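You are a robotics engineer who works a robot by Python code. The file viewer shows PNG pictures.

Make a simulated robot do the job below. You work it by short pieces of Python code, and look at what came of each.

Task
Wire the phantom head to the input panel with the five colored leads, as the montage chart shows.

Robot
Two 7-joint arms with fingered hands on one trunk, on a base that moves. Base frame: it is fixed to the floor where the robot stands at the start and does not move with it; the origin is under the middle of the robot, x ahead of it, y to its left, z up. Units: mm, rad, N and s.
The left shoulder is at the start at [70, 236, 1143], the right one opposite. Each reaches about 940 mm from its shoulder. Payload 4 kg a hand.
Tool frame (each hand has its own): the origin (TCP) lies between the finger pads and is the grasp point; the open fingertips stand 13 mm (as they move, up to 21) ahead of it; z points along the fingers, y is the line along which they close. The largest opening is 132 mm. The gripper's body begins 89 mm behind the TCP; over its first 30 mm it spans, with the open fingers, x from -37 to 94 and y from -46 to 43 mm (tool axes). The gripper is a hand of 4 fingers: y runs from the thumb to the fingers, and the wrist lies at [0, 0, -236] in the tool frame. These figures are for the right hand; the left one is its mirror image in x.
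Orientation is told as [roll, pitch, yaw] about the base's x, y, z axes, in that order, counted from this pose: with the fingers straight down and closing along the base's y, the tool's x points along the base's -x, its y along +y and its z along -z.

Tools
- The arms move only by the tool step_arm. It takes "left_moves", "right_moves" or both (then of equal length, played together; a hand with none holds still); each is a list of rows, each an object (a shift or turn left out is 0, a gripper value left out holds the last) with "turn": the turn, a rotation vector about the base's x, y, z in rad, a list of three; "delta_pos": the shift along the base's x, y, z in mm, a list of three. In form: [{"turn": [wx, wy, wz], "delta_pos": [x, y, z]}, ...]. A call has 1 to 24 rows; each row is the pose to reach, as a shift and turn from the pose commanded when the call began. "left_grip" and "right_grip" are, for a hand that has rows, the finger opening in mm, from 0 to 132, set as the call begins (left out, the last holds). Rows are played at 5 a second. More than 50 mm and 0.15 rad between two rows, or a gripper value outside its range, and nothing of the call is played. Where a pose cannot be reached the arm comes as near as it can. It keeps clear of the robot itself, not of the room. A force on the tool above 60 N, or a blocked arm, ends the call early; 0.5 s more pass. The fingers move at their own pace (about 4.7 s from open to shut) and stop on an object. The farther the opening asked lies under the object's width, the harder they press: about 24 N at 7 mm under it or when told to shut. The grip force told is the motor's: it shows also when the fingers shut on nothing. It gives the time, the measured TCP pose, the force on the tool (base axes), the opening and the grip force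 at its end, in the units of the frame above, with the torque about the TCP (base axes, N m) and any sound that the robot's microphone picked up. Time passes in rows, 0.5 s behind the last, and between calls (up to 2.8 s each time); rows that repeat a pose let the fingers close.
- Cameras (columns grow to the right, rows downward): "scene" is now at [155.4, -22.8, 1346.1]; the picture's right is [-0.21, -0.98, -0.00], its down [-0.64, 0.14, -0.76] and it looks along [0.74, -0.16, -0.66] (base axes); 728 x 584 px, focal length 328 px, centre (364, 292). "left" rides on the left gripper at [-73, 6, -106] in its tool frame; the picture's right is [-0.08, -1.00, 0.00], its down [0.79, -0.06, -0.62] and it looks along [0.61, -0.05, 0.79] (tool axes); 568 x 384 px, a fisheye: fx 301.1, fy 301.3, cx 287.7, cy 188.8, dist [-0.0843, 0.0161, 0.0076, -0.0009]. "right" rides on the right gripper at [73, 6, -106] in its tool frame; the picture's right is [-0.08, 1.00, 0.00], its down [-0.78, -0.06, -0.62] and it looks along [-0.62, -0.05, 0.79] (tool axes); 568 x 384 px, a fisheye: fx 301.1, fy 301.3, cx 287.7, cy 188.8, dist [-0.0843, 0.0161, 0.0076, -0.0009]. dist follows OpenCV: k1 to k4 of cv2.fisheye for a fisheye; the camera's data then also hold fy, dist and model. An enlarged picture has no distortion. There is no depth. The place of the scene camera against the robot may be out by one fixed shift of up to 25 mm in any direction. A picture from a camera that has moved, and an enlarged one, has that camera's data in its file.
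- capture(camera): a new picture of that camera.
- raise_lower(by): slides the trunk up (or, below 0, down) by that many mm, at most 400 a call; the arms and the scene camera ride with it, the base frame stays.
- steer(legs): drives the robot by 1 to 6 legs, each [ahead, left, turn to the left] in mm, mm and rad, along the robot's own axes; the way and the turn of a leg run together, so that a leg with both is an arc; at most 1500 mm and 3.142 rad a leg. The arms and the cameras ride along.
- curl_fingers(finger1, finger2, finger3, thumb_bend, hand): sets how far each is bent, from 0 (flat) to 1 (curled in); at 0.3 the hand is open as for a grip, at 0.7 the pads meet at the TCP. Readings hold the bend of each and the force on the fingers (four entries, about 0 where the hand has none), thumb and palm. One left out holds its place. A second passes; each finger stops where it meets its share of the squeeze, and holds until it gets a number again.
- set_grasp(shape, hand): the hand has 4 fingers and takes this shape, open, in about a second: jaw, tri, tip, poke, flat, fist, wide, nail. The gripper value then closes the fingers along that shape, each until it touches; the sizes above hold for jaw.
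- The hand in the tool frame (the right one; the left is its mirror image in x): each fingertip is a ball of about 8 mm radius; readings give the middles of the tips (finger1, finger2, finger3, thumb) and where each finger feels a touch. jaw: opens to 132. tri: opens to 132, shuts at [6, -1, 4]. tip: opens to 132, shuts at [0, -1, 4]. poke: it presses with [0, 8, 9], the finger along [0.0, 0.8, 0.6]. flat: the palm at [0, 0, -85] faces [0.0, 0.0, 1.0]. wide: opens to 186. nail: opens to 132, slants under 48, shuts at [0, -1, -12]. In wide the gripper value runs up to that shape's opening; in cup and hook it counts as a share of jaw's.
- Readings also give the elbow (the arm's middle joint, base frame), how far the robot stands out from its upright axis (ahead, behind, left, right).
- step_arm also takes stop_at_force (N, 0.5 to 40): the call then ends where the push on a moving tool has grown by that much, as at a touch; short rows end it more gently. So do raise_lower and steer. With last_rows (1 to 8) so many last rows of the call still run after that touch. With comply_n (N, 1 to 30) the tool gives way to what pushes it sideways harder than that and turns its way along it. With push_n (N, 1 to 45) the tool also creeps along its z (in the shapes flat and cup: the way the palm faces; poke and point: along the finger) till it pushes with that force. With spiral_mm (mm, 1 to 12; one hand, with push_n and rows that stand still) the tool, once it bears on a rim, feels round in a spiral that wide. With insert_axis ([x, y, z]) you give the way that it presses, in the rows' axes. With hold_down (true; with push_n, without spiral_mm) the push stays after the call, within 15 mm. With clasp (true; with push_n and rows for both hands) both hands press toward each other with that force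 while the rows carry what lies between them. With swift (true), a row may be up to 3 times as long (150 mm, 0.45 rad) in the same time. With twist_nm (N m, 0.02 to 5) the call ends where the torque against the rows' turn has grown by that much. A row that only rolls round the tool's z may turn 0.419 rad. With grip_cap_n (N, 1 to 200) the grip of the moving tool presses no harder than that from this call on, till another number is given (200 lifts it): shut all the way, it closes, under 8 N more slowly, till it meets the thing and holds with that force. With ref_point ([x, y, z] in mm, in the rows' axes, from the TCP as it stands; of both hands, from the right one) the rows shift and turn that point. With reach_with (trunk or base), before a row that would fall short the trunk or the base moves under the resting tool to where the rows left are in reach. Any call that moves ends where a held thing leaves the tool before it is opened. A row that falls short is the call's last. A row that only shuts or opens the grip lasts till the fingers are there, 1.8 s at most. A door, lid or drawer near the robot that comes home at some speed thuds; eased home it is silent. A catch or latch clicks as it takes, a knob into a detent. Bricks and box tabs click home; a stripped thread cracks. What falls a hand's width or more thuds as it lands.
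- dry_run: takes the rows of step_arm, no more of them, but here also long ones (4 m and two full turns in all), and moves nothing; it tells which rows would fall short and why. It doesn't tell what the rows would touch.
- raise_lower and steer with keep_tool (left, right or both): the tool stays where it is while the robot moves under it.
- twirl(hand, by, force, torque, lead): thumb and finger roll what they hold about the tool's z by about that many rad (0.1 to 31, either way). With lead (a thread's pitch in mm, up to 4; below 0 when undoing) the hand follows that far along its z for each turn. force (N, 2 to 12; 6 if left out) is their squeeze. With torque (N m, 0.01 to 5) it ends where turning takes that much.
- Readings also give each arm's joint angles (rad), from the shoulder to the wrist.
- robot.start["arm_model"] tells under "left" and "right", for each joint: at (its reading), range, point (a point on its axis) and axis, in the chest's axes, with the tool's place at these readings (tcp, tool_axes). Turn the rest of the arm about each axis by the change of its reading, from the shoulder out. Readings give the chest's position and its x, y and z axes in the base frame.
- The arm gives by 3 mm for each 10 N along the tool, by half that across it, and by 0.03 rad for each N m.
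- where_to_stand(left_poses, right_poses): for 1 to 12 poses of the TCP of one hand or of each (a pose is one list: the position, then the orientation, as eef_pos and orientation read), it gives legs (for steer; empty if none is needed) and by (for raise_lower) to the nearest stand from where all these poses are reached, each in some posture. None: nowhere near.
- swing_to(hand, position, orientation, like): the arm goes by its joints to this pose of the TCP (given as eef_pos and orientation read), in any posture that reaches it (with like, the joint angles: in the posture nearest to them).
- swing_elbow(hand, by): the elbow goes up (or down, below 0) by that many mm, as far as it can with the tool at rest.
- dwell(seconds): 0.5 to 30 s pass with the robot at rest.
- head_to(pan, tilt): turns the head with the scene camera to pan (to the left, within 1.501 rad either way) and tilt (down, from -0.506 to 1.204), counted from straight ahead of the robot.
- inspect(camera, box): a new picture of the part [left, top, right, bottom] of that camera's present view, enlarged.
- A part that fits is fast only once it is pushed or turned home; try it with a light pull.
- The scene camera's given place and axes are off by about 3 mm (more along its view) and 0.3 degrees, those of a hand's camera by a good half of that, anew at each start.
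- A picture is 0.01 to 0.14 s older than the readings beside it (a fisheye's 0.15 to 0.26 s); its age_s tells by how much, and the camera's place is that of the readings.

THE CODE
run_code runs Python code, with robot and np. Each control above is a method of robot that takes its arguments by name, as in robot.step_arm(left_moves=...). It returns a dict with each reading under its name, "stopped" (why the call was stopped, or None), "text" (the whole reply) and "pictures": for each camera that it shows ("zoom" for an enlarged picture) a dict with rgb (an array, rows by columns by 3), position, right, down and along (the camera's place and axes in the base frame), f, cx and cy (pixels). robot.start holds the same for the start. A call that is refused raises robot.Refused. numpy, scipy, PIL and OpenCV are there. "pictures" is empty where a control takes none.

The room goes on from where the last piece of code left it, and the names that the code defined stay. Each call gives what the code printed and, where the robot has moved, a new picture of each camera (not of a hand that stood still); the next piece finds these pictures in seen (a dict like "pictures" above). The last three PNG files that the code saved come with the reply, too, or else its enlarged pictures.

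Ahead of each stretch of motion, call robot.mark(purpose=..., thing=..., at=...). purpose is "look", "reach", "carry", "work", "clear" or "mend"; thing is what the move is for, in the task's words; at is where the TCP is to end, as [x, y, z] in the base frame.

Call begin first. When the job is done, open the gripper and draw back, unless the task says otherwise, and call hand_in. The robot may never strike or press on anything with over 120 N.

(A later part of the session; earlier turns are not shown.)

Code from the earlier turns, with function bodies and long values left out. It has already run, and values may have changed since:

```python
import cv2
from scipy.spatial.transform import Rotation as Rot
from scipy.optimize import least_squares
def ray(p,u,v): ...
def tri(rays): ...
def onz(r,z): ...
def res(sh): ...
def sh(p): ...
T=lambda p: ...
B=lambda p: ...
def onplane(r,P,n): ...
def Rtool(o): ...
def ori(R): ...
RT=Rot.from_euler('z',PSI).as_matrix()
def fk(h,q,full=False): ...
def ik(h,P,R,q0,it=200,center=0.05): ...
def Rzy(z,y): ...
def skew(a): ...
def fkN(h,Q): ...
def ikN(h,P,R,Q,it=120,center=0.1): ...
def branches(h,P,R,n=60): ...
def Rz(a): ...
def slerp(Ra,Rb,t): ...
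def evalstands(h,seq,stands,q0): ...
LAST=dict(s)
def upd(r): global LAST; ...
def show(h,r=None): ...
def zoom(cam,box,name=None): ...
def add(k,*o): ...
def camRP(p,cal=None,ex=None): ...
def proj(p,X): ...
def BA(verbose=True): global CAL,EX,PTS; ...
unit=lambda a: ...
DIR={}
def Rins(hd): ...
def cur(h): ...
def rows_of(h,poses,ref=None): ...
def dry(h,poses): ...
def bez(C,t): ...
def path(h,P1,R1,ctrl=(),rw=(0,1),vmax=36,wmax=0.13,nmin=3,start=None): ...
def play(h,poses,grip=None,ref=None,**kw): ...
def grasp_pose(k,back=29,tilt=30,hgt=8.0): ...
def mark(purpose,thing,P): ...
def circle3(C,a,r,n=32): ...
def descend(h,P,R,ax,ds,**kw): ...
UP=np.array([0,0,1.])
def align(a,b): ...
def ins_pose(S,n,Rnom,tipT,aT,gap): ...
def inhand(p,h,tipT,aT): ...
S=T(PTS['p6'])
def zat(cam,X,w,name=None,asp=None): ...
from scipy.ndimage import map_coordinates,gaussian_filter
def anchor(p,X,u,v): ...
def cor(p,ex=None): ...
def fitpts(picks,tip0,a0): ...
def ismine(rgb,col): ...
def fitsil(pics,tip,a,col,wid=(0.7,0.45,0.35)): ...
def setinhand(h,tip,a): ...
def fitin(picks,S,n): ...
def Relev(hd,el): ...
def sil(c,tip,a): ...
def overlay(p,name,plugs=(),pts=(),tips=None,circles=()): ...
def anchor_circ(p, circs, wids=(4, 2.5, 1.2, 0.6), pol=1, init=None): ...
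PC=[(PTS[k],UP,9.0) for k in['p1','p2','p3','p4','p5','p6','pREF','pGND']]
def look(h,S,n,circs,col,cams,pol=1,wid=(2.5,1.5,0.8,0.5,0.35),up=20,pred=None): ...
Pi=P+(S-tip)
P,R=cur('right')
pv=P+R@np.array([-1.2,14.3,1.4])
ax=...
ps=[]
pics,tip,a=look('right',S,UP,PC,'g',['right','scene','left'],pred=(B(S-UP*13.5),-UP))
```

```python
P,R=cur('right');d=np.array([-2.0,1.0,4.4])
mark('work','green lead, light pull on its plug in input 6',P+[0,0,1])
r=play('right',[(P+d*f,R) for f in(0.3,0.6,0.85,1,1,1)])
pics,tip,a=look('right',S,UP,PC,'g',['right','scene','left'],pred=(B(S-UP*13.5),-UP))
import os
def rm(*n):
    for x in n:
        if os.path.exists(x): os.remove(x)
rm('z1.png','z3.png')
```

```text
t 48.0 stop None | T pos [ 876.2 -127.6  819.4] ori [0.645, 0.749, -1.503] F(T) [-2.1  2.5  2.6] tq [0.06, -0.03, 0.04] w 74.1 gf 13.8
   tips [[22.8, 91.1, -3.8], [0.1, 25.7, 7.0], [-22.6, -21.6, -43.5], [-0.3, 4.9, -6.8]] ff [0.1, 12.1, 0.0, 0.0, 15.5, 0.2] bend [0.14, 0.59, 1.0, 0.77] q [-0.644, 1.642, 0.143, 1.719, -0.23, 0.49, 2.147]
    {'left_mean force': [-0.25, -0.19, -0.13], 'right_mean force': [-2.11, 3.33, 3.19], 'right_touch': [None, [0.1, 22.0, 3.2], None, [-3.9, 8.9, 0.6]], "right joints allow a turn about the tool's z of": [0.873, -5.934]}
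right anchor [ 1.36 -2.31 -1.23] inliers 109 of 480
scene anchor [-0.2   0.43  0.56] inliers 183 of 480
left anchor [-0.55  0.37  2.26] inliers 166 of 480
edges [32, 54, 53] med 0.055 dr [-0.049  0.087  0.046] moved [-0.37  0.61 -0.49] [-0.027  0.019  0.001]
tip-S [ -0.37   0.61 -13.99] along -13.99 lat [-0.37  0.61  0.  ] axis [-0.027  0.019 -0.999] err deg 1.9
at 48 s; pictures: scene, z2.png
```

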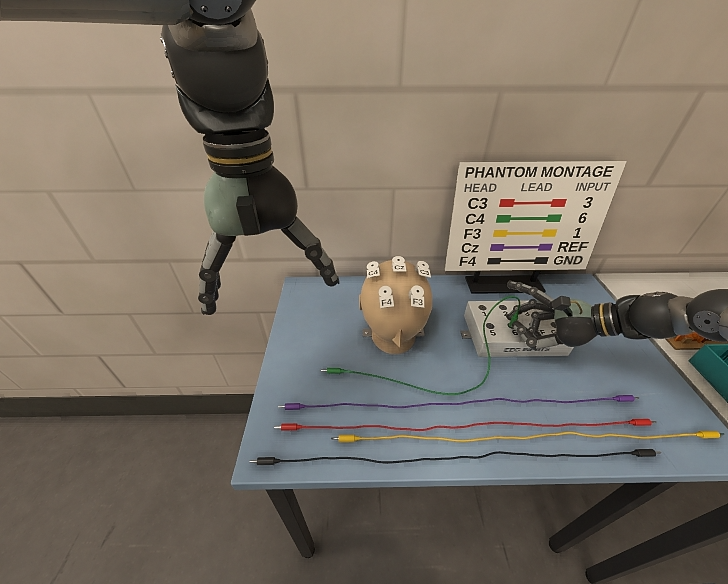

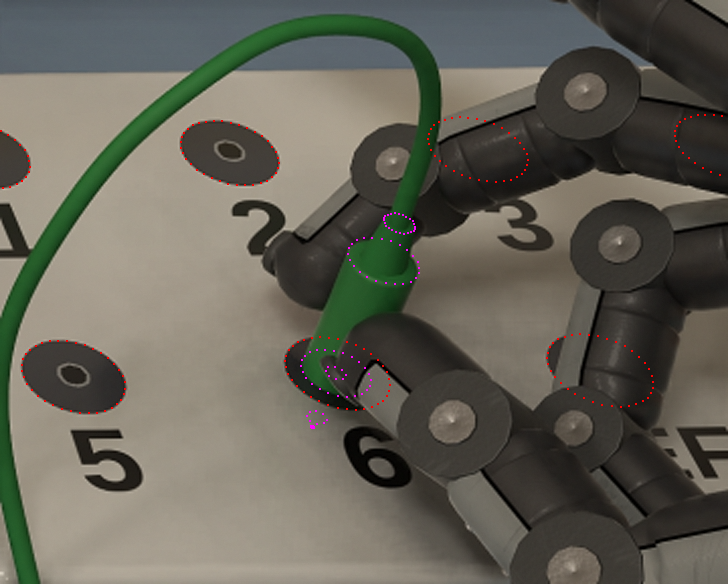

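```python
P,R=cur('right');d=np.array([-0.7,0.9,3.1])
r=play('right',[(P+d*f,R) for f in(0.5,1,1,1)])
pics,tip,a=look('right',S,UP,PC,'g',['right','scene','left'],pred=(B(S-UP*13.5),-UP))
mark('clear','green lead, let go of its plug in input 6',P+[0,-60,70])
r=upd(robot.curl_fingers(finger2=0.52,thumb_bend=0.66,hand='right'));show('right');print(r.get('right_touch'),r.get('heard'))
pics,tip,a=look('right',S,UP,PC,'g',['right','scene','left'],pred=(B(S-UP*13.5),-UP))
rm('z1.png','z3.png')
```

```text
t 48.9 stop None | T pos [ 875.9 -128.7  820. ] ori [0.639, 0.748, -1.509] F(T) [-1.6  1.7 -3.6] tq [0.04, 0.06, 0.06] w 74.1 gf 12.8
   tips [[22.8, 91.1, -3.8], [0.1, 25.7, 7.0], [-22.6, -21.6, -43.5], [-0.4, 5.1, -7.1]] ff [0.1, 12.8, 0.1, 0.0, 13.8, 0.0] bend [0.14, 0.59, 1.0, 0.77] q [-0.611, 1.623, 0.138, 1.724, -0.271, 0.483, 2.133]
    {'left_mean force': [0.12, 0.25, 0.01], 'right_mean force': [-0.3, 1.94, -3.21], 'right_touch': [None, [0.0, 20.4, 3.3], None, [-3.7, 9.4, -0.4]], "right joints allow a turn about the tool's z of": [0.873, -5.934]}
right anchor [ 1.67 -2.04 -0.51] inliers 105 of 480
scene anchor [-0.17  0.35  0.43] inliers 167 of 480
left anchor [-0.43  0.17  1.99] inliers 162 of 480
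edges [30, 50, 46] med 0.102 dr [-0.048  0.126  0.085] moved [-0.32  0.79 -0.41] [-0.009  0.036  0.001]
tip-S [ -0.32   0.79 -13.91] along -13.91 lat [-0.32  0.79  0.  ] axis [-0.009  0.036 -0.999] err deg 2.1
t 50.2 stop None | T pos [ 880.2 -129.5  828.5] ori [0.658, 0.746, -1.497] F(T) [-0.3 -3.7 10. ] tq [0.08, 0.08, 0.04] w 92.5 gf 5.1
   tips [[22.8, 91.1, -3.8], [0.0, 36.4, 5.8], [-22.6, -21.6, -43.5], [0.5, -13.6, 2.9]] ff [0.0, 0.0, 0.1, 0.0, 10.3, 0.0] bend [0.14, 0.52, 1.0, 0.66] q [-0.595, 1.618, 0.141, 1.719, -0.281, 0.487, 2.128]
[None, None, None, [-5.9, -15.3, 12.4]] None
right anchor [ 1.29 -2.34 -0.75] inliers 145 of 480
scene anchor [-0.36  0.39  0.75] inliers 227 of 480
left anchor [-0.57  0.3   2.64] inliers 167 of 480
edges [57, 66, 62] med 0.051 dr [-0.031  0.061 -0.046] moved [-0.06  0.29  0.99] [-0.003  0.01   0.   ]
tip-S [ -0.06   0.29 -12.51] along -12.51 lat [-0.06  0.29  0.  ] axis [-0.003  0.01  -1.   ] err deg 0.6
at 50 s; pictures: scene, right, z2.png
```

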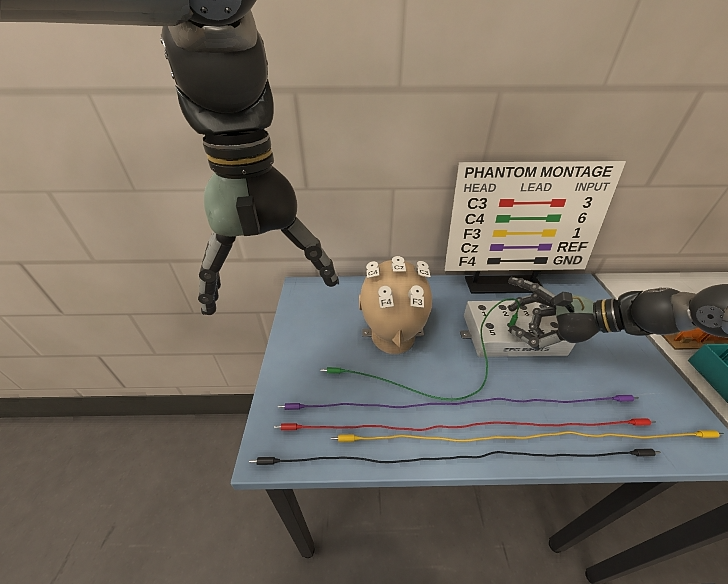

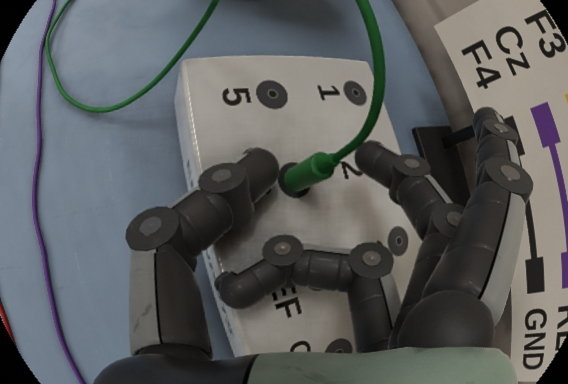

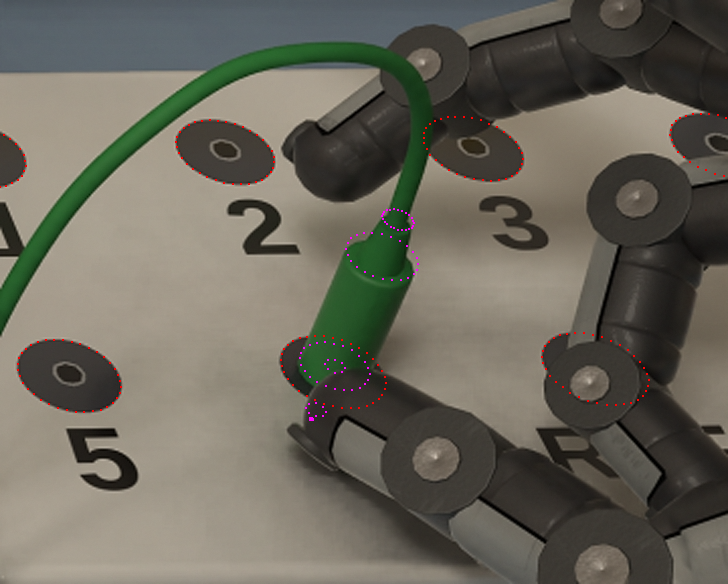

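```python
P,R=cur('right')
ps=[(P+np.array(d),R) for d in([0,-1,8],[-1,-7,16],[-4,-20,27],[-12,-40,42],[-22,-60,56],[-30,-72,64])]
r=play('right',ps)
def seated(S,n,circs,col,cams,pol=1,w={'scene':60,'left':40,'right':90}):
    pics=[zat(c,S+n*20,w[c]) for c in cams]
    for c in pics: anchor_circ(c,circs,pol=pol)
    for c,nm in zip(pics,('z1.png','z2.png','z3.png')): overlay(c,nm,[(B(S-n*14),B(-n))],circles=circs)
seated(S,UP,PC,'g',['scene','left'])
y1=zat('scene',T(PTS['yR'])+[30,40,0],110);overlay(y1,'z3.png',[(PTS[k],B(DIR[k])) for k in('yR','rR','pR','kR')])
```

```text
t 52.4 stop None | T pos [ 844.1 -200.9  885.8] ori [0.645, 0.747, -1.506] F(T) [ 0.  -0.7  0.6] tq [0.0, -0.01, 0.02] w 95.1 gf 0.0
   tips [[22.8, 91.1, -3.8], [0.1, 37.7, 5.1], [-22.6, -21.6, -43.5], [-0.1, -15.8, 3.4]] ff [0.0, 0.1, 0.1, 0.0, 0.0, 0.0] bend [0.14, 0.52, 1.0, 0.66] q [-0.6, 1.295, 0.7, 1.658, -1.035, 0.497, 1.791]
    {"right joints allow a turn about the tool's z of": [1.396, -4.887]}
scene anchor [-0.11  0.36  0.46] inliers 305 of 480
left anchor [-0.34  1.    2.6 ] inliers 179 of 480
at 52 s; pictures: scene, right, z1.png, z2.png, z3.png
```

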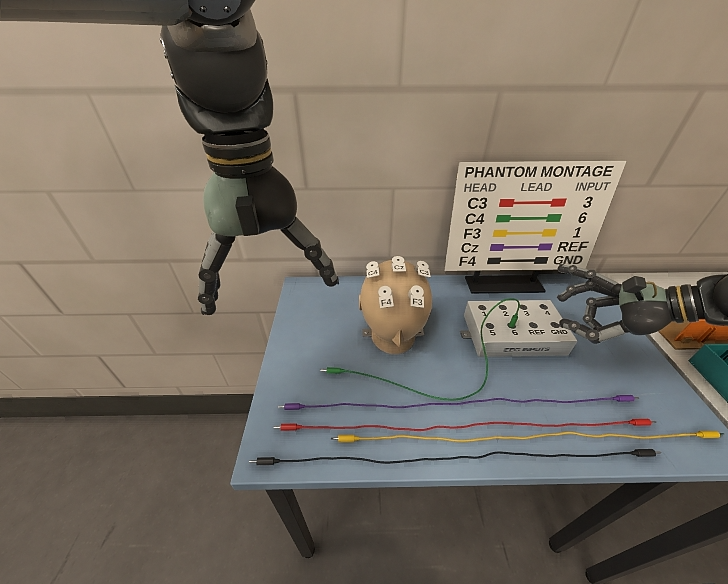

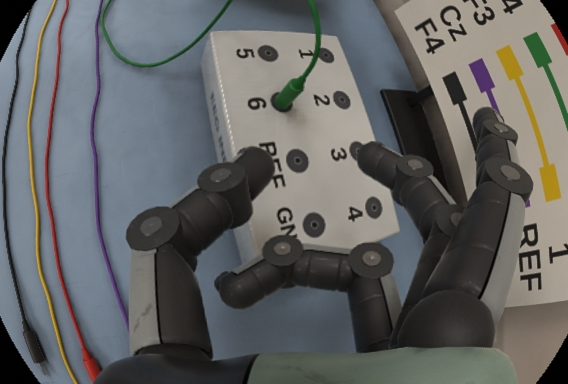

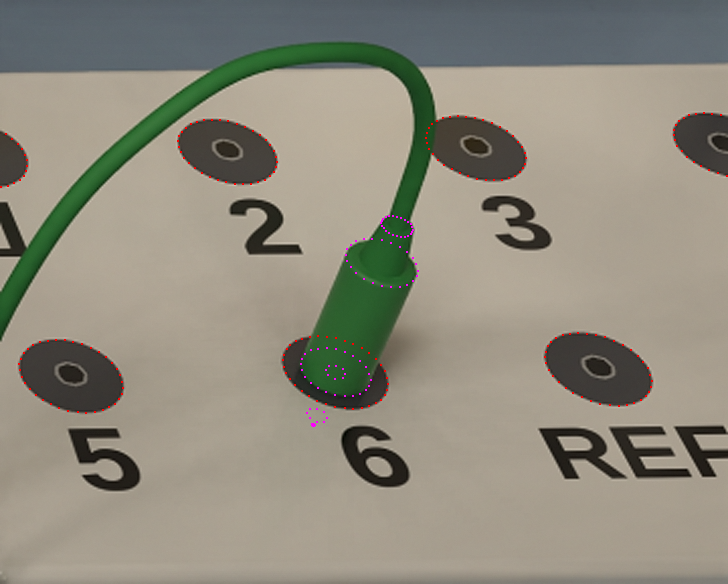

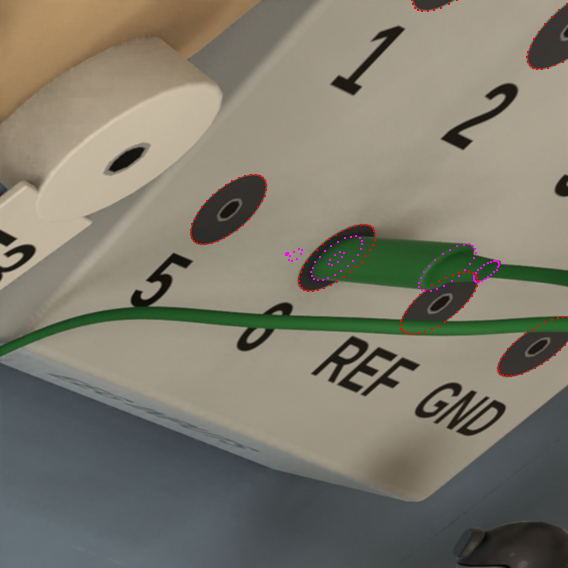

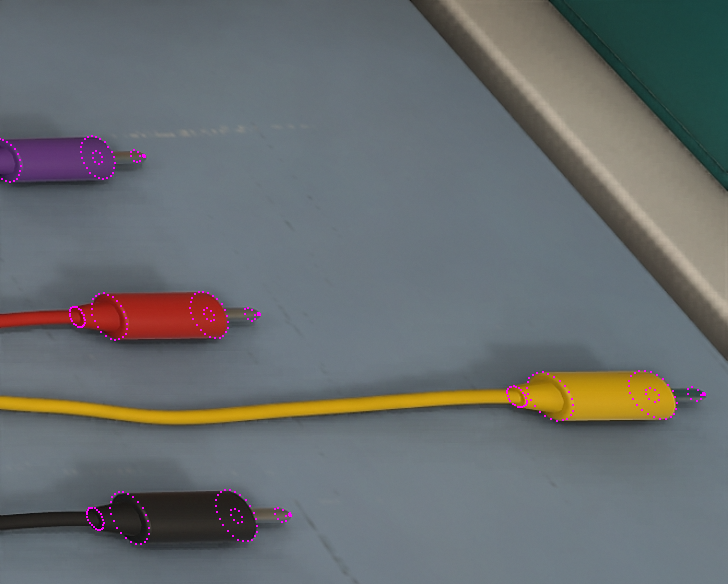

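```python
ZT=759.6
def grasp_pose(k,back=33,tilt=33,hgt=12.3):
    a=DIR[k];t=np.radians(tilt); y=np.cross([0,0,1],a); y=y*np.sign(y[0])
    R=Rzy(a*np.sin(t)-np.array([0,0,np.cos(t)]),y)
    C=T(PTS[k])-a*back; C[2]=ZT+hgt
    P=C-R@np.array([0,-1.8,4.0])
    return P,R,R.T@(T(PTS[k])-P),R.T@a
Pg,Rg,tipT,aT=grasp_pose('yR');S=T(PTS['p1']);print(Pg,tipT,aT)
P,R=cur('right')
def dry(h,poses):
    r=robot.dry_run(**{h+'_moves':rows_of(h,poses)}); print(r['text'].split('\n')[0]); return r
for hd in(-5,5,15,25,35,50):
    Pi,Ri=ins_pose(S,UP,Relev(hd,33),tipT,aT,0)
    print(hd,end=' ');dry('right',[((P+Pg)/2+[0,0,60],slerp(R,Rg,.5)),(Pg+[0,0,40],Rg),(Pg,Rg),(Pg+[0,0,60],Rg),([800,-300,930],slerp(Rg,Ri,.5)),(Pi+[0,-30,70],Ri),(Pi-UP*7,Ri)])
g1=zat('scene',T(PTS['p5'])+[0,0,40],130,'z1.png');g2=zat('right',T(PTS['p5'])+[0,0,40],200,'z2.png')
```

```text
[ 664.836 -409.94   775.255] [-24.108  -1.8    27.468] [-0.839  0.     0.545]
-5 right hand would fall short: row 1, 2, 3, 4, 5, 6, 7 (row 1: joint 1, 5 at its end (1 is at the shoulder); short by 18.0 mm and 0.087 rad; another posture of the arm reaches the last pose; with reach_with the robot looks for a place from which the rows are in reach)
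5 right hand would fall short: row 1, 2, 3, 4, 5, 6, 7 (row 1: joint 1, 5 at its end (1 is at the shoulder); short by 18.0 mm and 0.087 rad; another posture of the arm reaches the last pose; with reach_with the robot looks for a place from which the rows are in reach)
15 right hand would fall short: row 1, 2, 3, 4, 5, 6, 7 (row 1: joint 1, 5 at its end (1 is at the shoulder); short by 18.0 mm and 0.087 rad; another posture of the arm reaches the last pose; with reach_with the robot looks for a place from which the rows are in reach)
25 right hand would fall short: row 1, 2, 3, 4, 5, 6 (row 1: joint 1, 5 at its end (1 is at the shoulder); short by 18.0 mm and 0.087 rad; another posture of the arm reaches the last pose; with reach_with the robot looks for a place from which the rows are in reach)
35 right hand would fall short: row 1, 2, 3, 4, 5, 6 (row 1: joint 1, 5 at its end (1 is at the shoulder); short by 18.0 mm and 0.087 rad; another posture of the arm reaches the last pose; with reach_with the robot looks for a place from which the rows are in reach)
50 right hand would fall short: row 1, 2, 3, 4, 5 (row 1: joint 1, 5 at its end (1 is at the shoulder); short by 18.0 mm and 0.087 rad; another posture of the arm reaches the last pose; with reach_with the robot looks for a place from which the rows are in reach)
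at 52 s; pictures: scene, z1.png, z2.png
```

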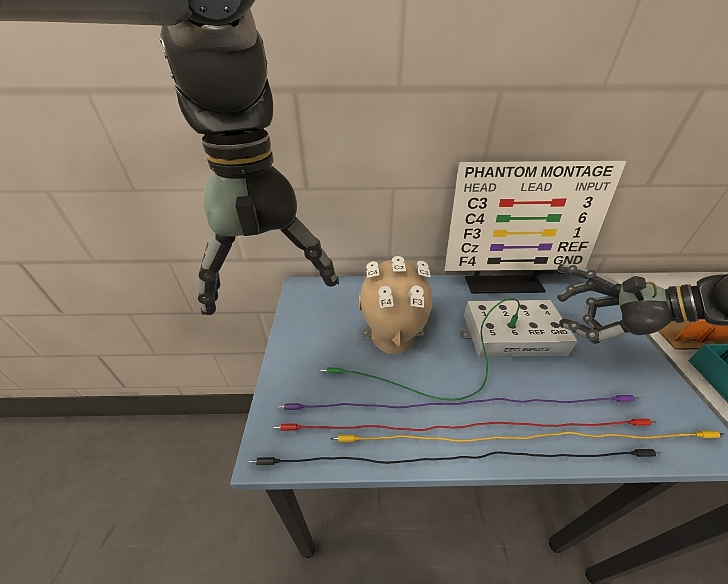

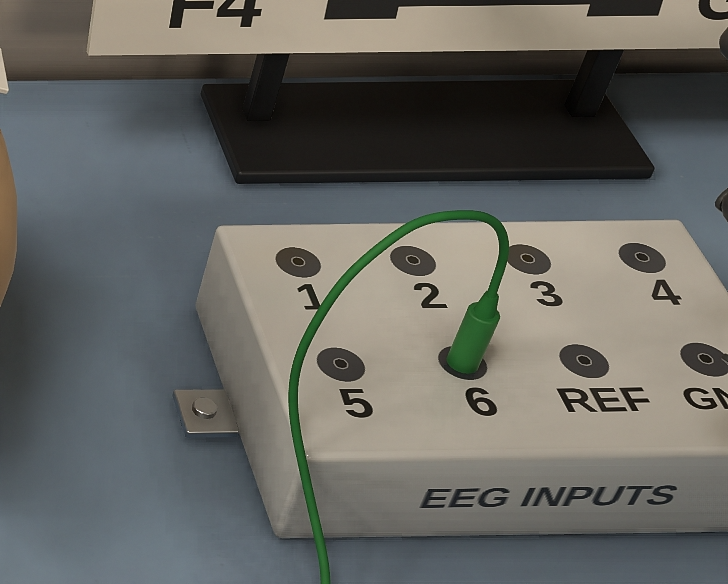

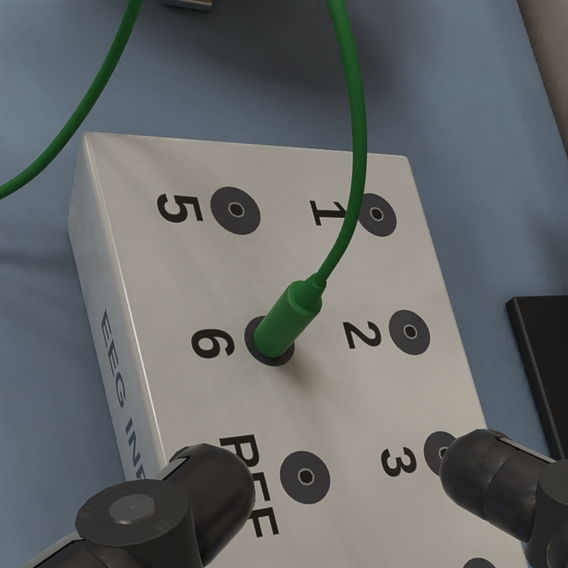

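```python
Pp=Pg+[0,0,25]
for nm,ctrl,rw in[('a',[P+[0,-30,80],Pp+[0,0,120]],(0,0.9)),('b',[P+[0,-30,60],Pp+[30,0,100]],(0,0.6)),('c',[P+[20,-20,100],Pp+[60,0,130]],(0,0.8)),('d',[P+[0,-80,30],Pp+[30,0,80]],(0,0.8)),('e',[P+[30,-60,60],Pp+[60,0,80]],(0,0.6))]:
    ps=path('right',Pp,Rg,ctrl=ctrl,rw=rw,wmax=0.11);print(nm,len(ps),end=' ');dry('right',ps)
```

```text
a 17 right hand would fall short: row 7, 8, 9, 10, 11, 12, 13, 14, 15, 16, 17 (row 7: joint 1, 5 at its end (1 is at the shoulder); short by 19.0 mm and 0.087 rad; another posture of the arm reaches the last pose; with reach_with the robot looks for a place from which the rows are in reach)
b 20 right hand would fall short: row 8, 9, 10, 11, 12, 13, 14, 15, 16, 17, 18, 19, 20 (row 8: joint 5 at its end (1 is at the shoulder); short by 11.0 mm and 0.087 rad; another posture of the arm reaches the last pose; with reach_with the robot looks for a place from which the rows are in reach)
c 19 right hand would fall short: row 7, 8, 9, 10, 11, 12, 13, 14, 15, 16, 17, 18, 19 (row 7: joint 1, 5 at its end (1 is at the shoulder); short by 9.0 mm and 0.052 rad; another posture of the arm reaches the last pose; with reach_with the robot looks for a place from which the rows are in reach)
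d 18 right hand would fall short: row 8, 9, 10, 11, 12, 13, 14, 15, 16, 17, 18 (row 8: joint 1, 5 at its end (1 is at the shoulder); short by 6.0 mm and 0.035 rad; another posture of the arm reaches the last pose; with reach_with the robot looks for a place from which the rows are in reach)
e 20 every row is in reach
at 52 s; pictures: scene
```

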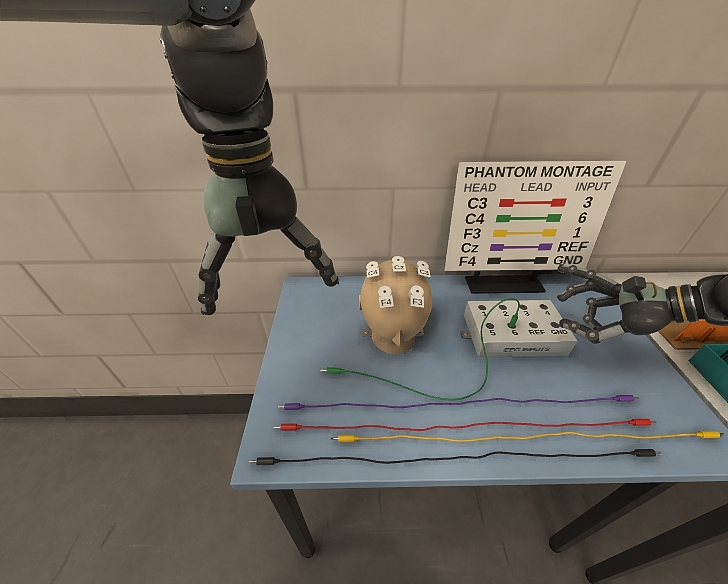

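```python
mark('reach','yellow lead, panel end',Pg)
r=play('right',ps,grip=22,grip_cap_n=200);print(r['right_shape'],Pp-cur('right')[0])
def hover_check(h,k,col):
    p=zat(h,T(PTS[k])-DIR[k]*25,130);c=cor(p)
    tip,a=fitlying(p,PTS[k],B(DIR[k]),col)
    overlay(p,'z1.png',[(tip,a)],tips=h);return T(tip),T(a)
def fitlying(p,tip,a,col,wid=(3,2,1.2,0.7,0.4),free_z=False):
    L=gaussian_filter(cv2.cvtColor(p['rgb'],cv2.COLOR_RGB2LAB).astype(float),(1,1,0));c=cor(p);tip0=tip.copy();a0=a.copy();H,W=L.shape[:2]
    for wmm in wid:
        X,N,K=sil(c,tip,a);U=proj(c,X);V=proj(c,X+N)-U;sc=np.linalg.norm(V,axis=1)
        ts=np.linspace(-wmm,wmm,41);G=U[:,None]+V[:,None]*ts[None,:,None]
        val=np.stack([map_coordinates(L[:,:,i],[G[...,1]-.5,G[...,0]-.5],order=1,mode='nearest') for i in range(3)],-1)
        g=np.linalg.norm(val[:,4:]-val[:,:-4],axis=-1);j=g.argmax(1);Ue=U+V*ts[2:-2][j][:,None]
        px=lambda Q:np.stack([map_coordinates(p['rgb'][:,:,i].astype(float),[Q[:,1]-.5,Q[:,0]-.5],order=1,mode='nearest') for i in range(3)],-1)
        pi,po=px(Ue-V*0.8),px(Ue+V*0.8)
        ok=(j>0)&(j<36)&(K!=1)&((pi.max(1)<0.75*po.max(1)) if col=='k' else (ismine(pi,col)&~ismine(po,col)));n=V/sc[:,None]**2
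        def f(x):
            aa=Rz(x[3])@a;X,_,_=sil(c,x[:3],aa)
            return np.r_[((proj(c,X)-Ue)*n).sum(1)[ok],(x[:3]-tip0)*[0.05,0.05,0.05 if p['cam']!='scene' else 3],(aa-a0)*(20 if p['cam']!='scene' else 0.5)]
        r=least_squares(f,np.r_[tip,0],loss='soft_l1',f_scale=0.2);tip=r.x[:3];a=Rz(r.x[3])@a
    print('lying fit: n',ok.sum(),'moved',T(tip-tip0).round(2),'dir',T(a));return tip,a
tp,aa=hover_check('right','yR','y')
```

```text
t 56.9 stop None | T pos [ 665.4 -410.2  800.5] ori [-0.002, -0.575, -1.76] F(T) [-0.4  0.4  0. ] tq [-0.02, -0.01, -0.02] w 21.8 gf 0.0
   tips [[22.7, 103.4, -11.0], [0.3, 18.8, 5.5], [-23.8, 102.3, -11.7], [0.0, -19.6, 3.5]] ff [0.0, 0.0, 0.0, 0.0, 0.1, 0.0] bend [0.01, 0.63, 0.01, 0.63] q [-0.283, 2.026, -0.396, 2.039, -1.133, -0.339, 2.29]
    {"right joints allow a turn about the tool's z of": [0.698, -5.411]}
tip [-0.578  0.226 -0.245]
lying fit: n 61 moved [-2.89  2.54 -0.36] dir [-0.008 -1.     0.   ]
at 57 s; pictures: scene, right, z1.png
```

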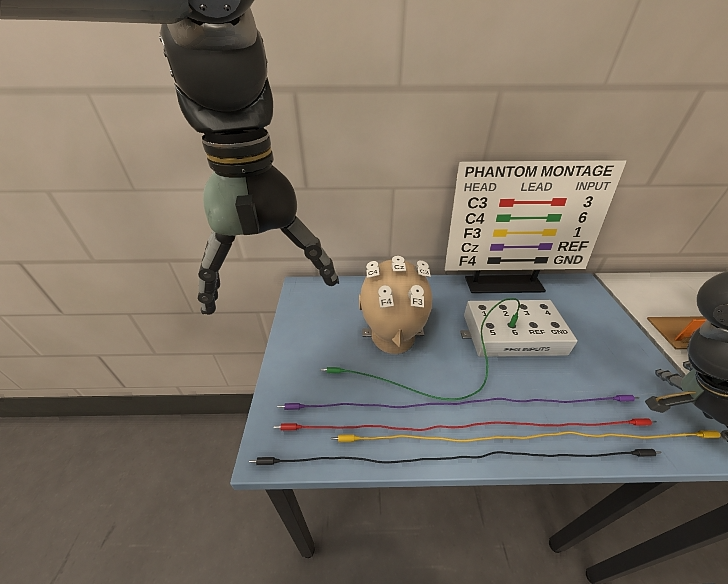

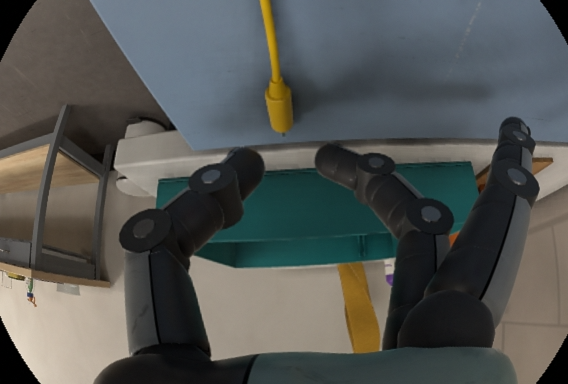

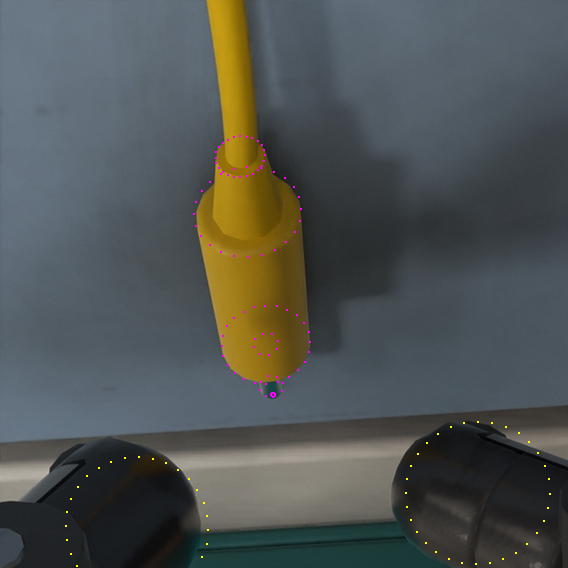

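```python
def pick(h,k,tp,Pg,Rg,yoff):
    d=tp-T(PTS[k]);d[2]=0;y=Rg[:,1];a=DIR[k]
    Pq=Pg+y*(d@y+yoff)+a*(d@a)*0.8
    r=descend(h,Pq,Rg,UP,[20,15,10,6,3.5,2,1,0,-1,-2,-3,-4],stop_at_force=2.5)
    P,R=cur(h);print('err',(Pq-P).round(1))
    r=play(h,[(P,R)]*5,grip=0)
    return P,R
Pc,Rc=pick('right','yR',tp,Pg,Rg,0.7)
b1=zoom('right',[235,105,345,215],'z1.png')
```

```text
t 59.7 stop stopped in row 11 (right hand): the force on the tool changed by as much as was asked; the commanded pose now lies on the row's line, as far along as the tool got | T pos [ 664.2 -407.7  773.7] ori [-0.004, -0.576, -1.768] F(T) [-0.2  0.5  2.5] tq [0.01, 0.03, -0.04] w 22.9 gf 0.1
   tips [[22.7, 103.4, -11.0], [0.3, 18.8, 5.5], [-23.8, 102.3, -11.7], [-0.4, -21.7, 2.5]] ff [0.0, 0.1, 0.0, 0.0, 1.1, 0.1] bend [0.01, 0.63, 0.01, 0.63] q [-0.377, 1.962, -0.325, 2.004, -1.145, -0.386, 2.299]
    {'right_touch': [None, None, None, [6.9, -22.7, 14.0]], "right joints allow a turn about the tool's z of": [0.698, -5.585], 'stopped in row 11 (right hand)': "the force on the tool changed by as much as was asked; the commanded pose now lies on the row's line, as far along as the tool got"}
err [-1.6 -0.2  1.6]
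t 61.9 stop None | T pos [ 665.1 -408.3  777.4] ori [-0.002, -0.575, -1.769] F(T) [ 0.4 -0.5  3.6] tq [-0.02, 0.02, -0.04] w 5.3 gf 5.1
   tips [[23.3, 93.4, -7.1], [-0.1, 8.3, 5.4], [-23.3, 94.2, -5.0], [-0.2, -13.0, 3.7]] ff [0.0, 4.6, 0.0, 0.1, 5.2, 0.0] bend [0.11, 0.7, 0.09, 0.68] q [-0.375, 1.963, -0.326, 2.005, -1.147, -0.387, 2.302]
    {'left_mean force': [0.04, -0.06, 0.08], 'right_mean force': [-0.14, -0.17, 2.44], 'right_touch': [None, [1.8, 4.0, 7.9], None, [1.8, -6.8, 6.6]], "right joints allow a turn about the tool's z of": [0.698, -5.585]}
at 62 s; pictures: scene, right, z1.png
```

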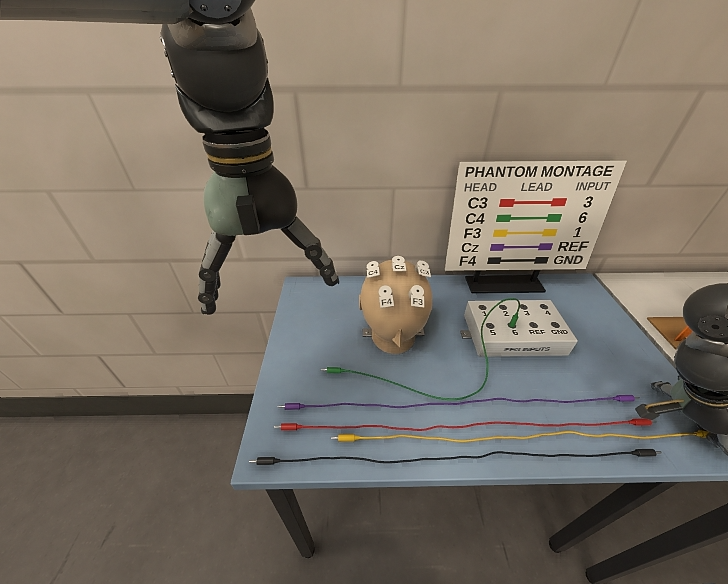

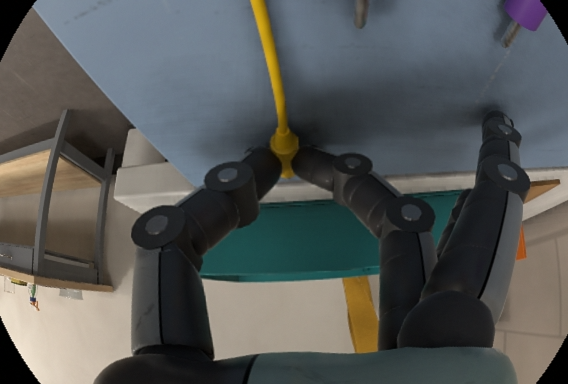

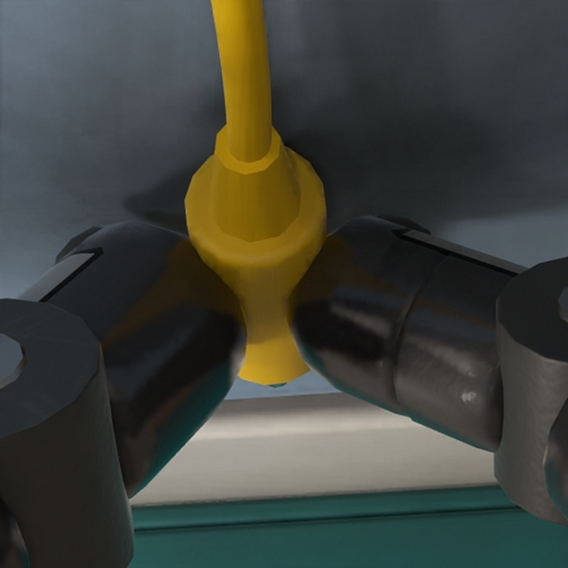

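```python
P,R=cur('right')
tipT=R.T@(tp-P);tipT[1]=-3;aT=R.T@aa;print(tipT,aT)
for hd in(-5,3,10,20,35,50):
    Pi,Ri=ins_pose(S,UP,Relev(hd,33),tipT,aT,10)
    ps=path('right',Pi,Ri,ctrl=[P+[0,15,150],np.array([740,-120,1060]),Pi+[0,0,190]],rw=(0.1,0.8),vmax=32,wmax=0.12)
    print(hd,len(ps),end=' ');dry('right',ps[1:-1][-22:]+[ps[-1],(Pi-UP*17,Ri)])
```

```text
[-22.049  -3.     29.089] [-0.839 -0.003  0.544]
-5 24 right hand would fall short: row 20, 21, 22, 23, 24 (row 20: joint 1 at its end (1 is at the shoulder); short by 19.0 mm and 0.0 rad; another posture of the arm reaches the last pose; with reach_with the robot looks for a place from which the rows are in reach)
3 24 right hand would fall short: row 21, 22, 23, 24 (row 21: joint 1, 7 at its end (1 is at the shoulder); short by 19.0 mm and 0.0 rad; another posture of the arm reaches the last pose; with reach_with the robot looks for a place from which the rows are in reach)
10 24 right hand would fall short: row 22, 23, 24 (row 22: joint 1, 7 at its end (1 is at the shoulder); short by 12.0 mm and 0.0 rad; another posture of the arm reaches the last pose; with reach_with the robot looks for a place from which the rows are in reach)
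20 25 every row is in reach
35 25 every row is in reach
50 25 every row is in reach
at 62 s; pictures: scene
```

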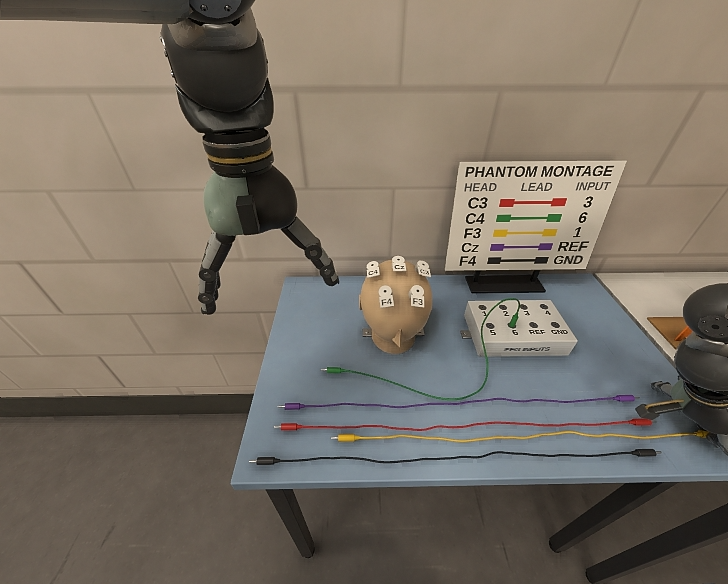

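```python
def chest():
    return T(LAST['chest position']), RT.T@np.array(LAST['chest axes']).T
def ikT(h,P,R,q0,it=150):
    c,M=chest();Q,e1,e2,pts=ikN(h,M.T@(P-c),M.T@R,np.array([q0],float),it=it);return Q[0],e1[0],e2[0]
def fkT(h,q):
    c,M=chest();p,R,pts,_=fkN(h,np.array([q],float));return c+M@p[0],M@R[0],c+pts[0]@M.T
print(fkT('right',LAST['right_joint angles'])[0],cur('right')[0])
Pi,Ri=ins_pose(S,UP,Relev(-2,33),tipT,aT,10)
c,M=chest()
for q,el,mg in branches('right',M.T@(Pi-UP*15-c),M.T@Ri): print(q,(c+M@el).round(),mg)
qa=ikT('right',P+[10,60,170],R,LAST['right_joint angles'],30);print(qa)
qb=ikT('right',Pi+[0,10,140],Ri,[1.3,0.8,-1.45,0.95,-1,.85,2]);print(qb)
for t in np.linspace(0,1,9):
    p,Rr,pts=fkT('right',qa[0]*(1-t)+qb[0]*t);print(p.round(),'pin',(Rr@aT).round(2),'elbow',pts[3].round())
```

```text
[ 662.907 -406.174  776.875] [ 665.146 -408.283  777.4  ]
[ 1.229  0.777 -2.045  0.348  1.11   1.626 -2.608] [ 654. -210. 1039.] 0.31269725323274955
[ 1.537  0.831 -2.11   0.648 -0.842  1.41   1.944] [ 663. -223. 1117.] 0.45572016801611426
[ 1.314  0.49   0.658  0.035  1.111 -2.004 -1.52 ] [ 692. -158. 1091.] 0.0
[ 1.124  0.577  1.506  0.035 -1.112 -2.004  0.564] [ 653. -202. 1026.] 0.0
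(array([-0.098,  2.353, -0.256,  2.215, -1.257,  0.04 ,  2.407]), np.float64(2.3437142008433856e-13), np.float64(5.136845520202329e-16))
(array([ 1.944,  0.879, -2.273,  0.839, -1.016,  1.43 ,  2.008]), np.float64(5.740903894981146e-13), np.float64(3.9569895198828944e-16))
[ 675. -348.  947.] pin [-0.01 -1.   -0.  ] elbow [ 469. -274. 1377.]
[ 653. -361.  904.] pin [-0.27 -0.91 -0.31] elbow [ 424. -327. 1327.]
[ 655. -338.  852.] pin [-0.39 -0.7  -0.59] elbow [ 404. -363. 1261.]
[ 682. -290.  810.] pin [-0.42 -0.45 -0.79] elbow [ 415. -379. 1194.]
[ 726. -231.  790.] pin [-0.4  -0.22 -0.89] elbow [ 452. -376. 1141.]
[ 779. -174.  796.] pin [-0.35 -0.06 -0.94] elbow [ 506. -356. 1113.]
[ 838. -129.  829.] pin [-0.28  0.03 -0.96] elbow [ 565. -324. 1117.]
[ 898. -100.  893.] pin [-0.17  0.04 -0.99] elbow [ 614. -285. 1151.]
[951. -88. 994.] pin [-0. -0. -1.] elbow [ 644. -241. 1211.]
at 62 s; pictures: none, as the robot has not moved
```

```python
def path2(h,ctrlP,ctrlR,vmax=36,wmax=0.13,nmin=3,start=None):
    # Bezier in position and in rotation vector (relative to the start)
    P0,Ra=start or cur(h); C=[P0,*ctrlP]; W=[np.zeros(3)]+[Rot.from_matrix(R@Ra.T).as_rotvec() for R in ctrlR]
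    ts=np.linspace(0,1,301); Ps=np.array([bez(C,t) for t in ts]); Rs=Rot.from_rotvec([bez(W,t) for t in ts])
    dw=(Rs[1:]*Rs[:-1].inv()).magnitude()
    c=np.r_[0,np.cumsum(((np.linalg.norm(np.diff(Ps,axis=0),axis=1)/vmax)**4+(dw/wmax)**4)**.25+1e-9)]
    for n in range(nmin,200):
        w=np.minimum(1,np.minimum(np.arange(1,n+1),np.arange(n,0,-1))/3.0)
        if w.sum()>=c[-1]: break
    tt=np.interp(np.cumsum(w)/w.sum()*c[-1],c,ts)
    return [(bez(C,t),Rot.from_rotvec(bez(W,t)).as_matrix()@Ra) for t in tt]
def thin(ps,n):
    idx=np.unique(np.round(np.linspace(0,len(ps)-1,min(n,len(ps)))).astype(int));return [ps[i] for i in idx]
for hm,em in((30,30),(50,30),(70,20),(50,10)):
  for cp in ([700,-250,1020],[740,-120,1060]):
    ps=path2('right',[P+[0,15,150],np.array(cp),Pi+[0,0,190],Pi],[R,Relev(hm,em),Relev(hm,em),Ri,Ri],vmax=40,wmax=0.14)
    print(hm,em,cp,len(ps),end=' ');dry('right',thin(ps,23)+[(Pi-UP*17,Ri)])
```

```text
30 30 [700, -250, 1020] 21 right hand would fall short: row 19, 20, 21, 22 (row 19: joint 1, 7 at its end (1 is at the shoulder); short by 21.0 mm and 0.035 rad; another posture of the arm reaches the last pose; with reach_with the robot looks for a place from which the rows are in reach)
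30 30 [740, -120, 1060] 21 every row is in reach
50 30 [700, -250, 1020] 22 every row is in reach
50 30 [740, -120, 1060] 22 every row is in reach
70 20 [700, -250, 1020] 23 every row is in reach
70 20 [740, -120, 1060] 23 every row is in reach
50 10 [700, -250, 1020] 23 every row is in reach
50 10 [740, -120, 1060] 23 every row is in reach
at 62 s; pictures: scene
```

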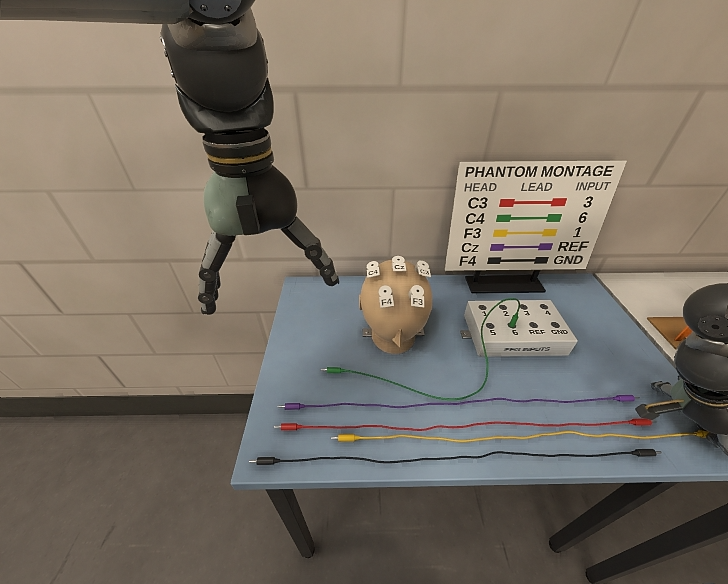

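```python
ps=path2('right',[P+[0,15,150],np.array([740,-120,1060]),Pi+[0,0,190],Pi],[R,Relev(50,30),Relev(50,30),Ri,Ri],vmax=39,wmax=0.135,start=(P+UP*4,R))
ps=[(P+UP*4,R)]+ps;print(len(ps));rr=dry('right',ps)
assert len(ps)<=24 and rr['text'].startswith('every')
mark('carry','yellow lead, panel end to input 1',Pi-UP*14)
r=play('right',ps);print(Pi-cur('right')[0])
pics,tip,a=look('right',S,UP,PC,'y',['right','scene','left'],wid=(4,2.5,1.5,0.8,0.5,0.35))
```

```text
23
every row is in reach
t 63.2 stop stopped in row 4 (right hand): the held thing left the tool; the commanded pose is now the measured one | T pos [ 667.9 -396.4  824. ] ori [0.039, -0.497, -1.827] F(T) [-0.2  0.6  0.7] tq [0.01, -0.03, 0.01] w 0.3 gf 2.8
   tips [[22.8, 100.5, -11.1], [0.4, 5.2, 5.2], [-23.1, 97.0, -7.9], [-0.2, -8.8, 4.2]] ff [0.1, 0.1, 0.0, 0.1, 0.0, 0.0] bend [0.02, 0.71, 0.05, 0.7] q [-0.124, 2.068, -0.476, 2.08, -1.117, -0.236, 2.309]
    {"right joints allow a turn about the tool's z of": [0.698, -5.411], 'stopped in row 4 (right hand)': 'the held thing left the tool; the commanded pose is now the measured one'}
[283.435 298.17   30.05 ]
right anchor [0. 0. 0.] inliers 0 of 480
scene anchor [-0.06  0.3   0.22] inliers 154 of 480
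left anchor [-2.56  1.32  2.51] inliers 193 of 480
edges [0, 0, 0] med 0.0 dr [0. 0. 0.] moved [0. 0. 0.] [0. 0. 0.]
tip-S [-284.03 -343.6    -0.86] along -0.86 lat [-284.03 -343.6     0.  ] axis [-0.044 -0.996 -0.078] err deg 85.5
at 63 s; pictures: scene, right, z1.png, z2.png, z3.png
```

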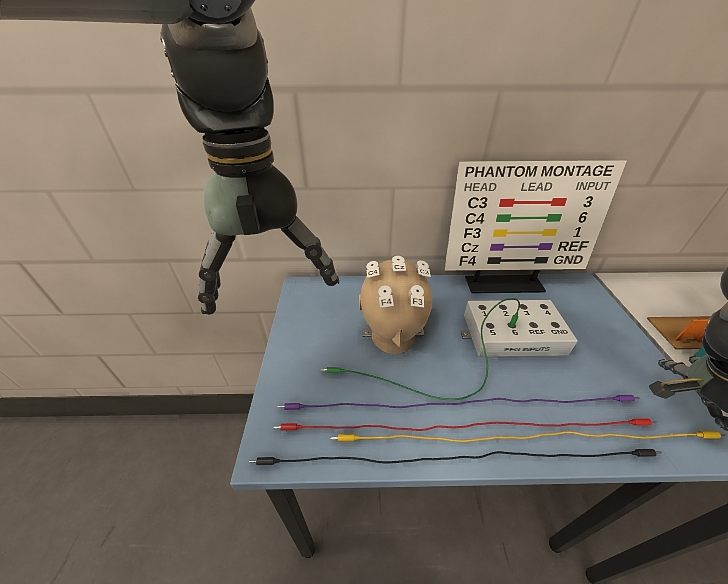

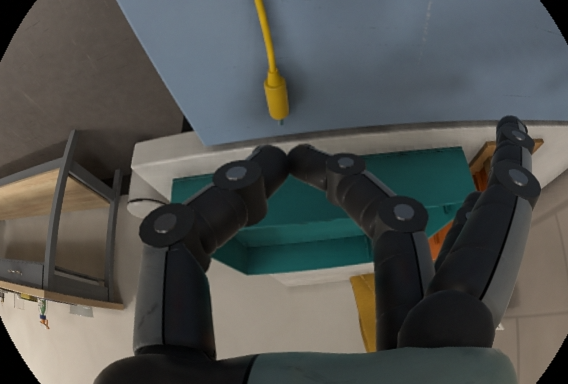

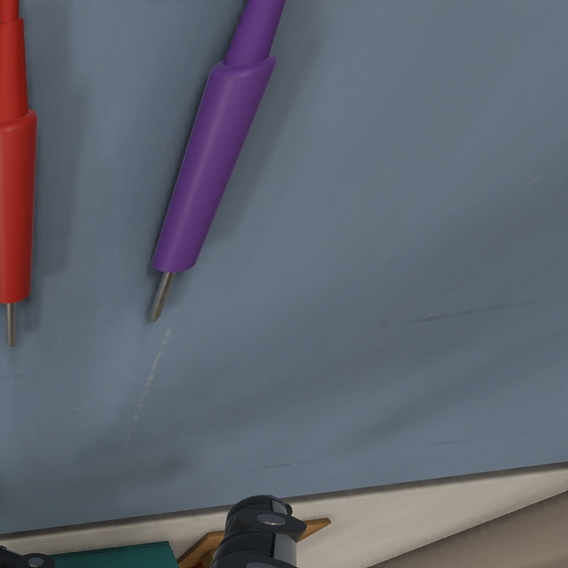

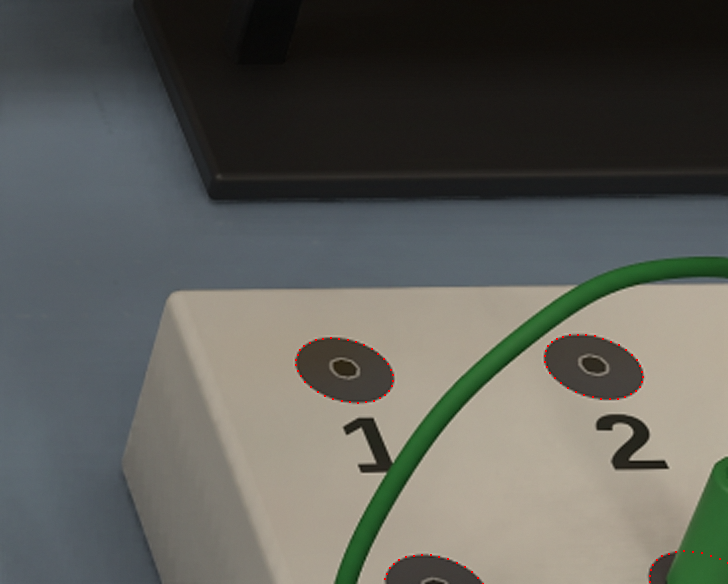

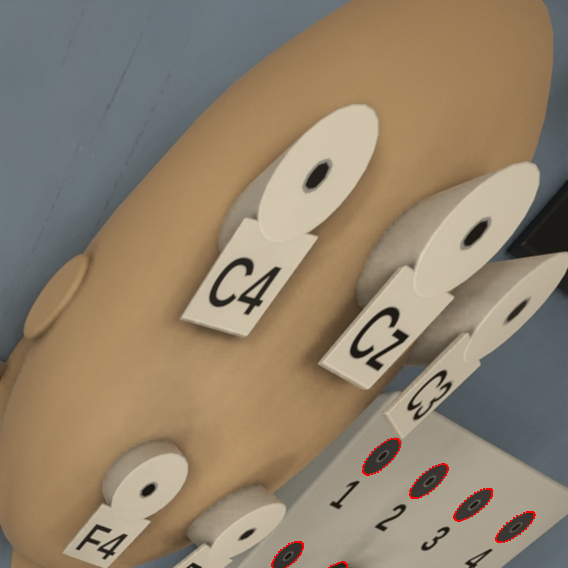

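```python
tp,aa=hover_check('right','yR','y')
Pg,Rg,tipT,aT=grasp_pose('yR',back=32,tilt=30)
def pick(h,k,tp,Pg,Rg,yoff,pre=(),grip=None,cap=5):
    d=tp-T(PTS[k]);d[2]=0;y=Rg[:,1];a=DIR[k]
    Pq=Pg+y*(d@y+yoff)+a*(d@a)*0.8
    r=descend(h,Pq,Rg,UP,list(pre)+[20,15,10,6,3.5,2,1,0,-1,-2,-3,-4,-5],stop_at_force=3.0,grip=grip)
    P,R=cur(h);print('err',(Pq-P).round(1))
    e=y*((Pq-P)@y)*0.7
    r=play(h,[(P+e-UP*0.5,R)]*7,grip=0,grip_cap_n=cap)
    return P,R
mark('mend','yellow lead, panel end',Pg)
Pc,Rc=pick('right','yR',tp,Pg,Rg,0.0,pre=[44,39,34,29,24],grip=21)
b1=zoom('right',[245,115,335,205],'z2.png')
```

```text
lying fit: n 76 moved [-2.28  5.26  0.95] dir [-0.038 -0.999  0.   ]
t 67.0 stop stopped in row 15 (right hand): the force on the tool changed by as much as was asked; the commanded pose now lies on the row's line, as far along as the tool got | T pos [ 663.1 -406.3  776.3] ori [0.002, -0.524, -1.769] F(T) [-0.4  0.2  0.8] tq [-0.01, 0.06, 0.02] w 21.1 gf 0.1
   tips [[23.4, 101.4, -11.7], [-0.5, 18.0, 5.1], [-22.7, 94.8, -6.2], [-0.4, -19.9, 4.1]] ff [0.0, 0.0, 0.1, 0.1, 1.3, 0.0] bend [0.02, 0.64, 0.07, 0.64] q [-0.255, 1.955, -0.426, 2.007, -1.11, -0.347, 2.243]
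    {'right_touch': [None, None, None, [5.8, -22.0, 15.4]], "right joints allow a turn about the tool's z of": [0.698, -5.411], 'stopped in row 15 (right hand)': "the force on the tool changed by as much as was asked; the commanded pose now lies on the row's line, as far along as the tool got"}
err [-0.6 -0.6 -0.9]
t 69.7 stop None | T pos [ 663.2 -405.9  776.4] ori [0.004, -0.523, -1.772] F(T) [0.7 1.6 2.9] tq [0.02, -0.05, 0.0] w 5.5 gf 4.4
   tips [[23.1, 91.0, -3.1], [0.0, 10.2, 5.3], [-23.3, 89.6, -2.8], [-0.1, -12.9, 2.9]] ff [0.8, 3.4, 0.0, 0.0, 4.1, 0.1] bend [0.11, 0.69, 0.15, 0.68] q [-0.251, 1.957, -0.433, 2.009, -1.105, -0.351, 2.243]
    {'left_mean force': [-0.2, 0.09, 0.08], 'right_mean force': [-0.13, 0.31, 2.05], 'right_touch': [[27.2, 90.5, 3.2], [1.5, 5.9, 7.9], None, [2.6, -8.2, 8.2]], "right joints allow a turn about the tool's z of": [0.698, -5.411]}
at 70 s; pictures: scene, right, z1.png, z2.png
```

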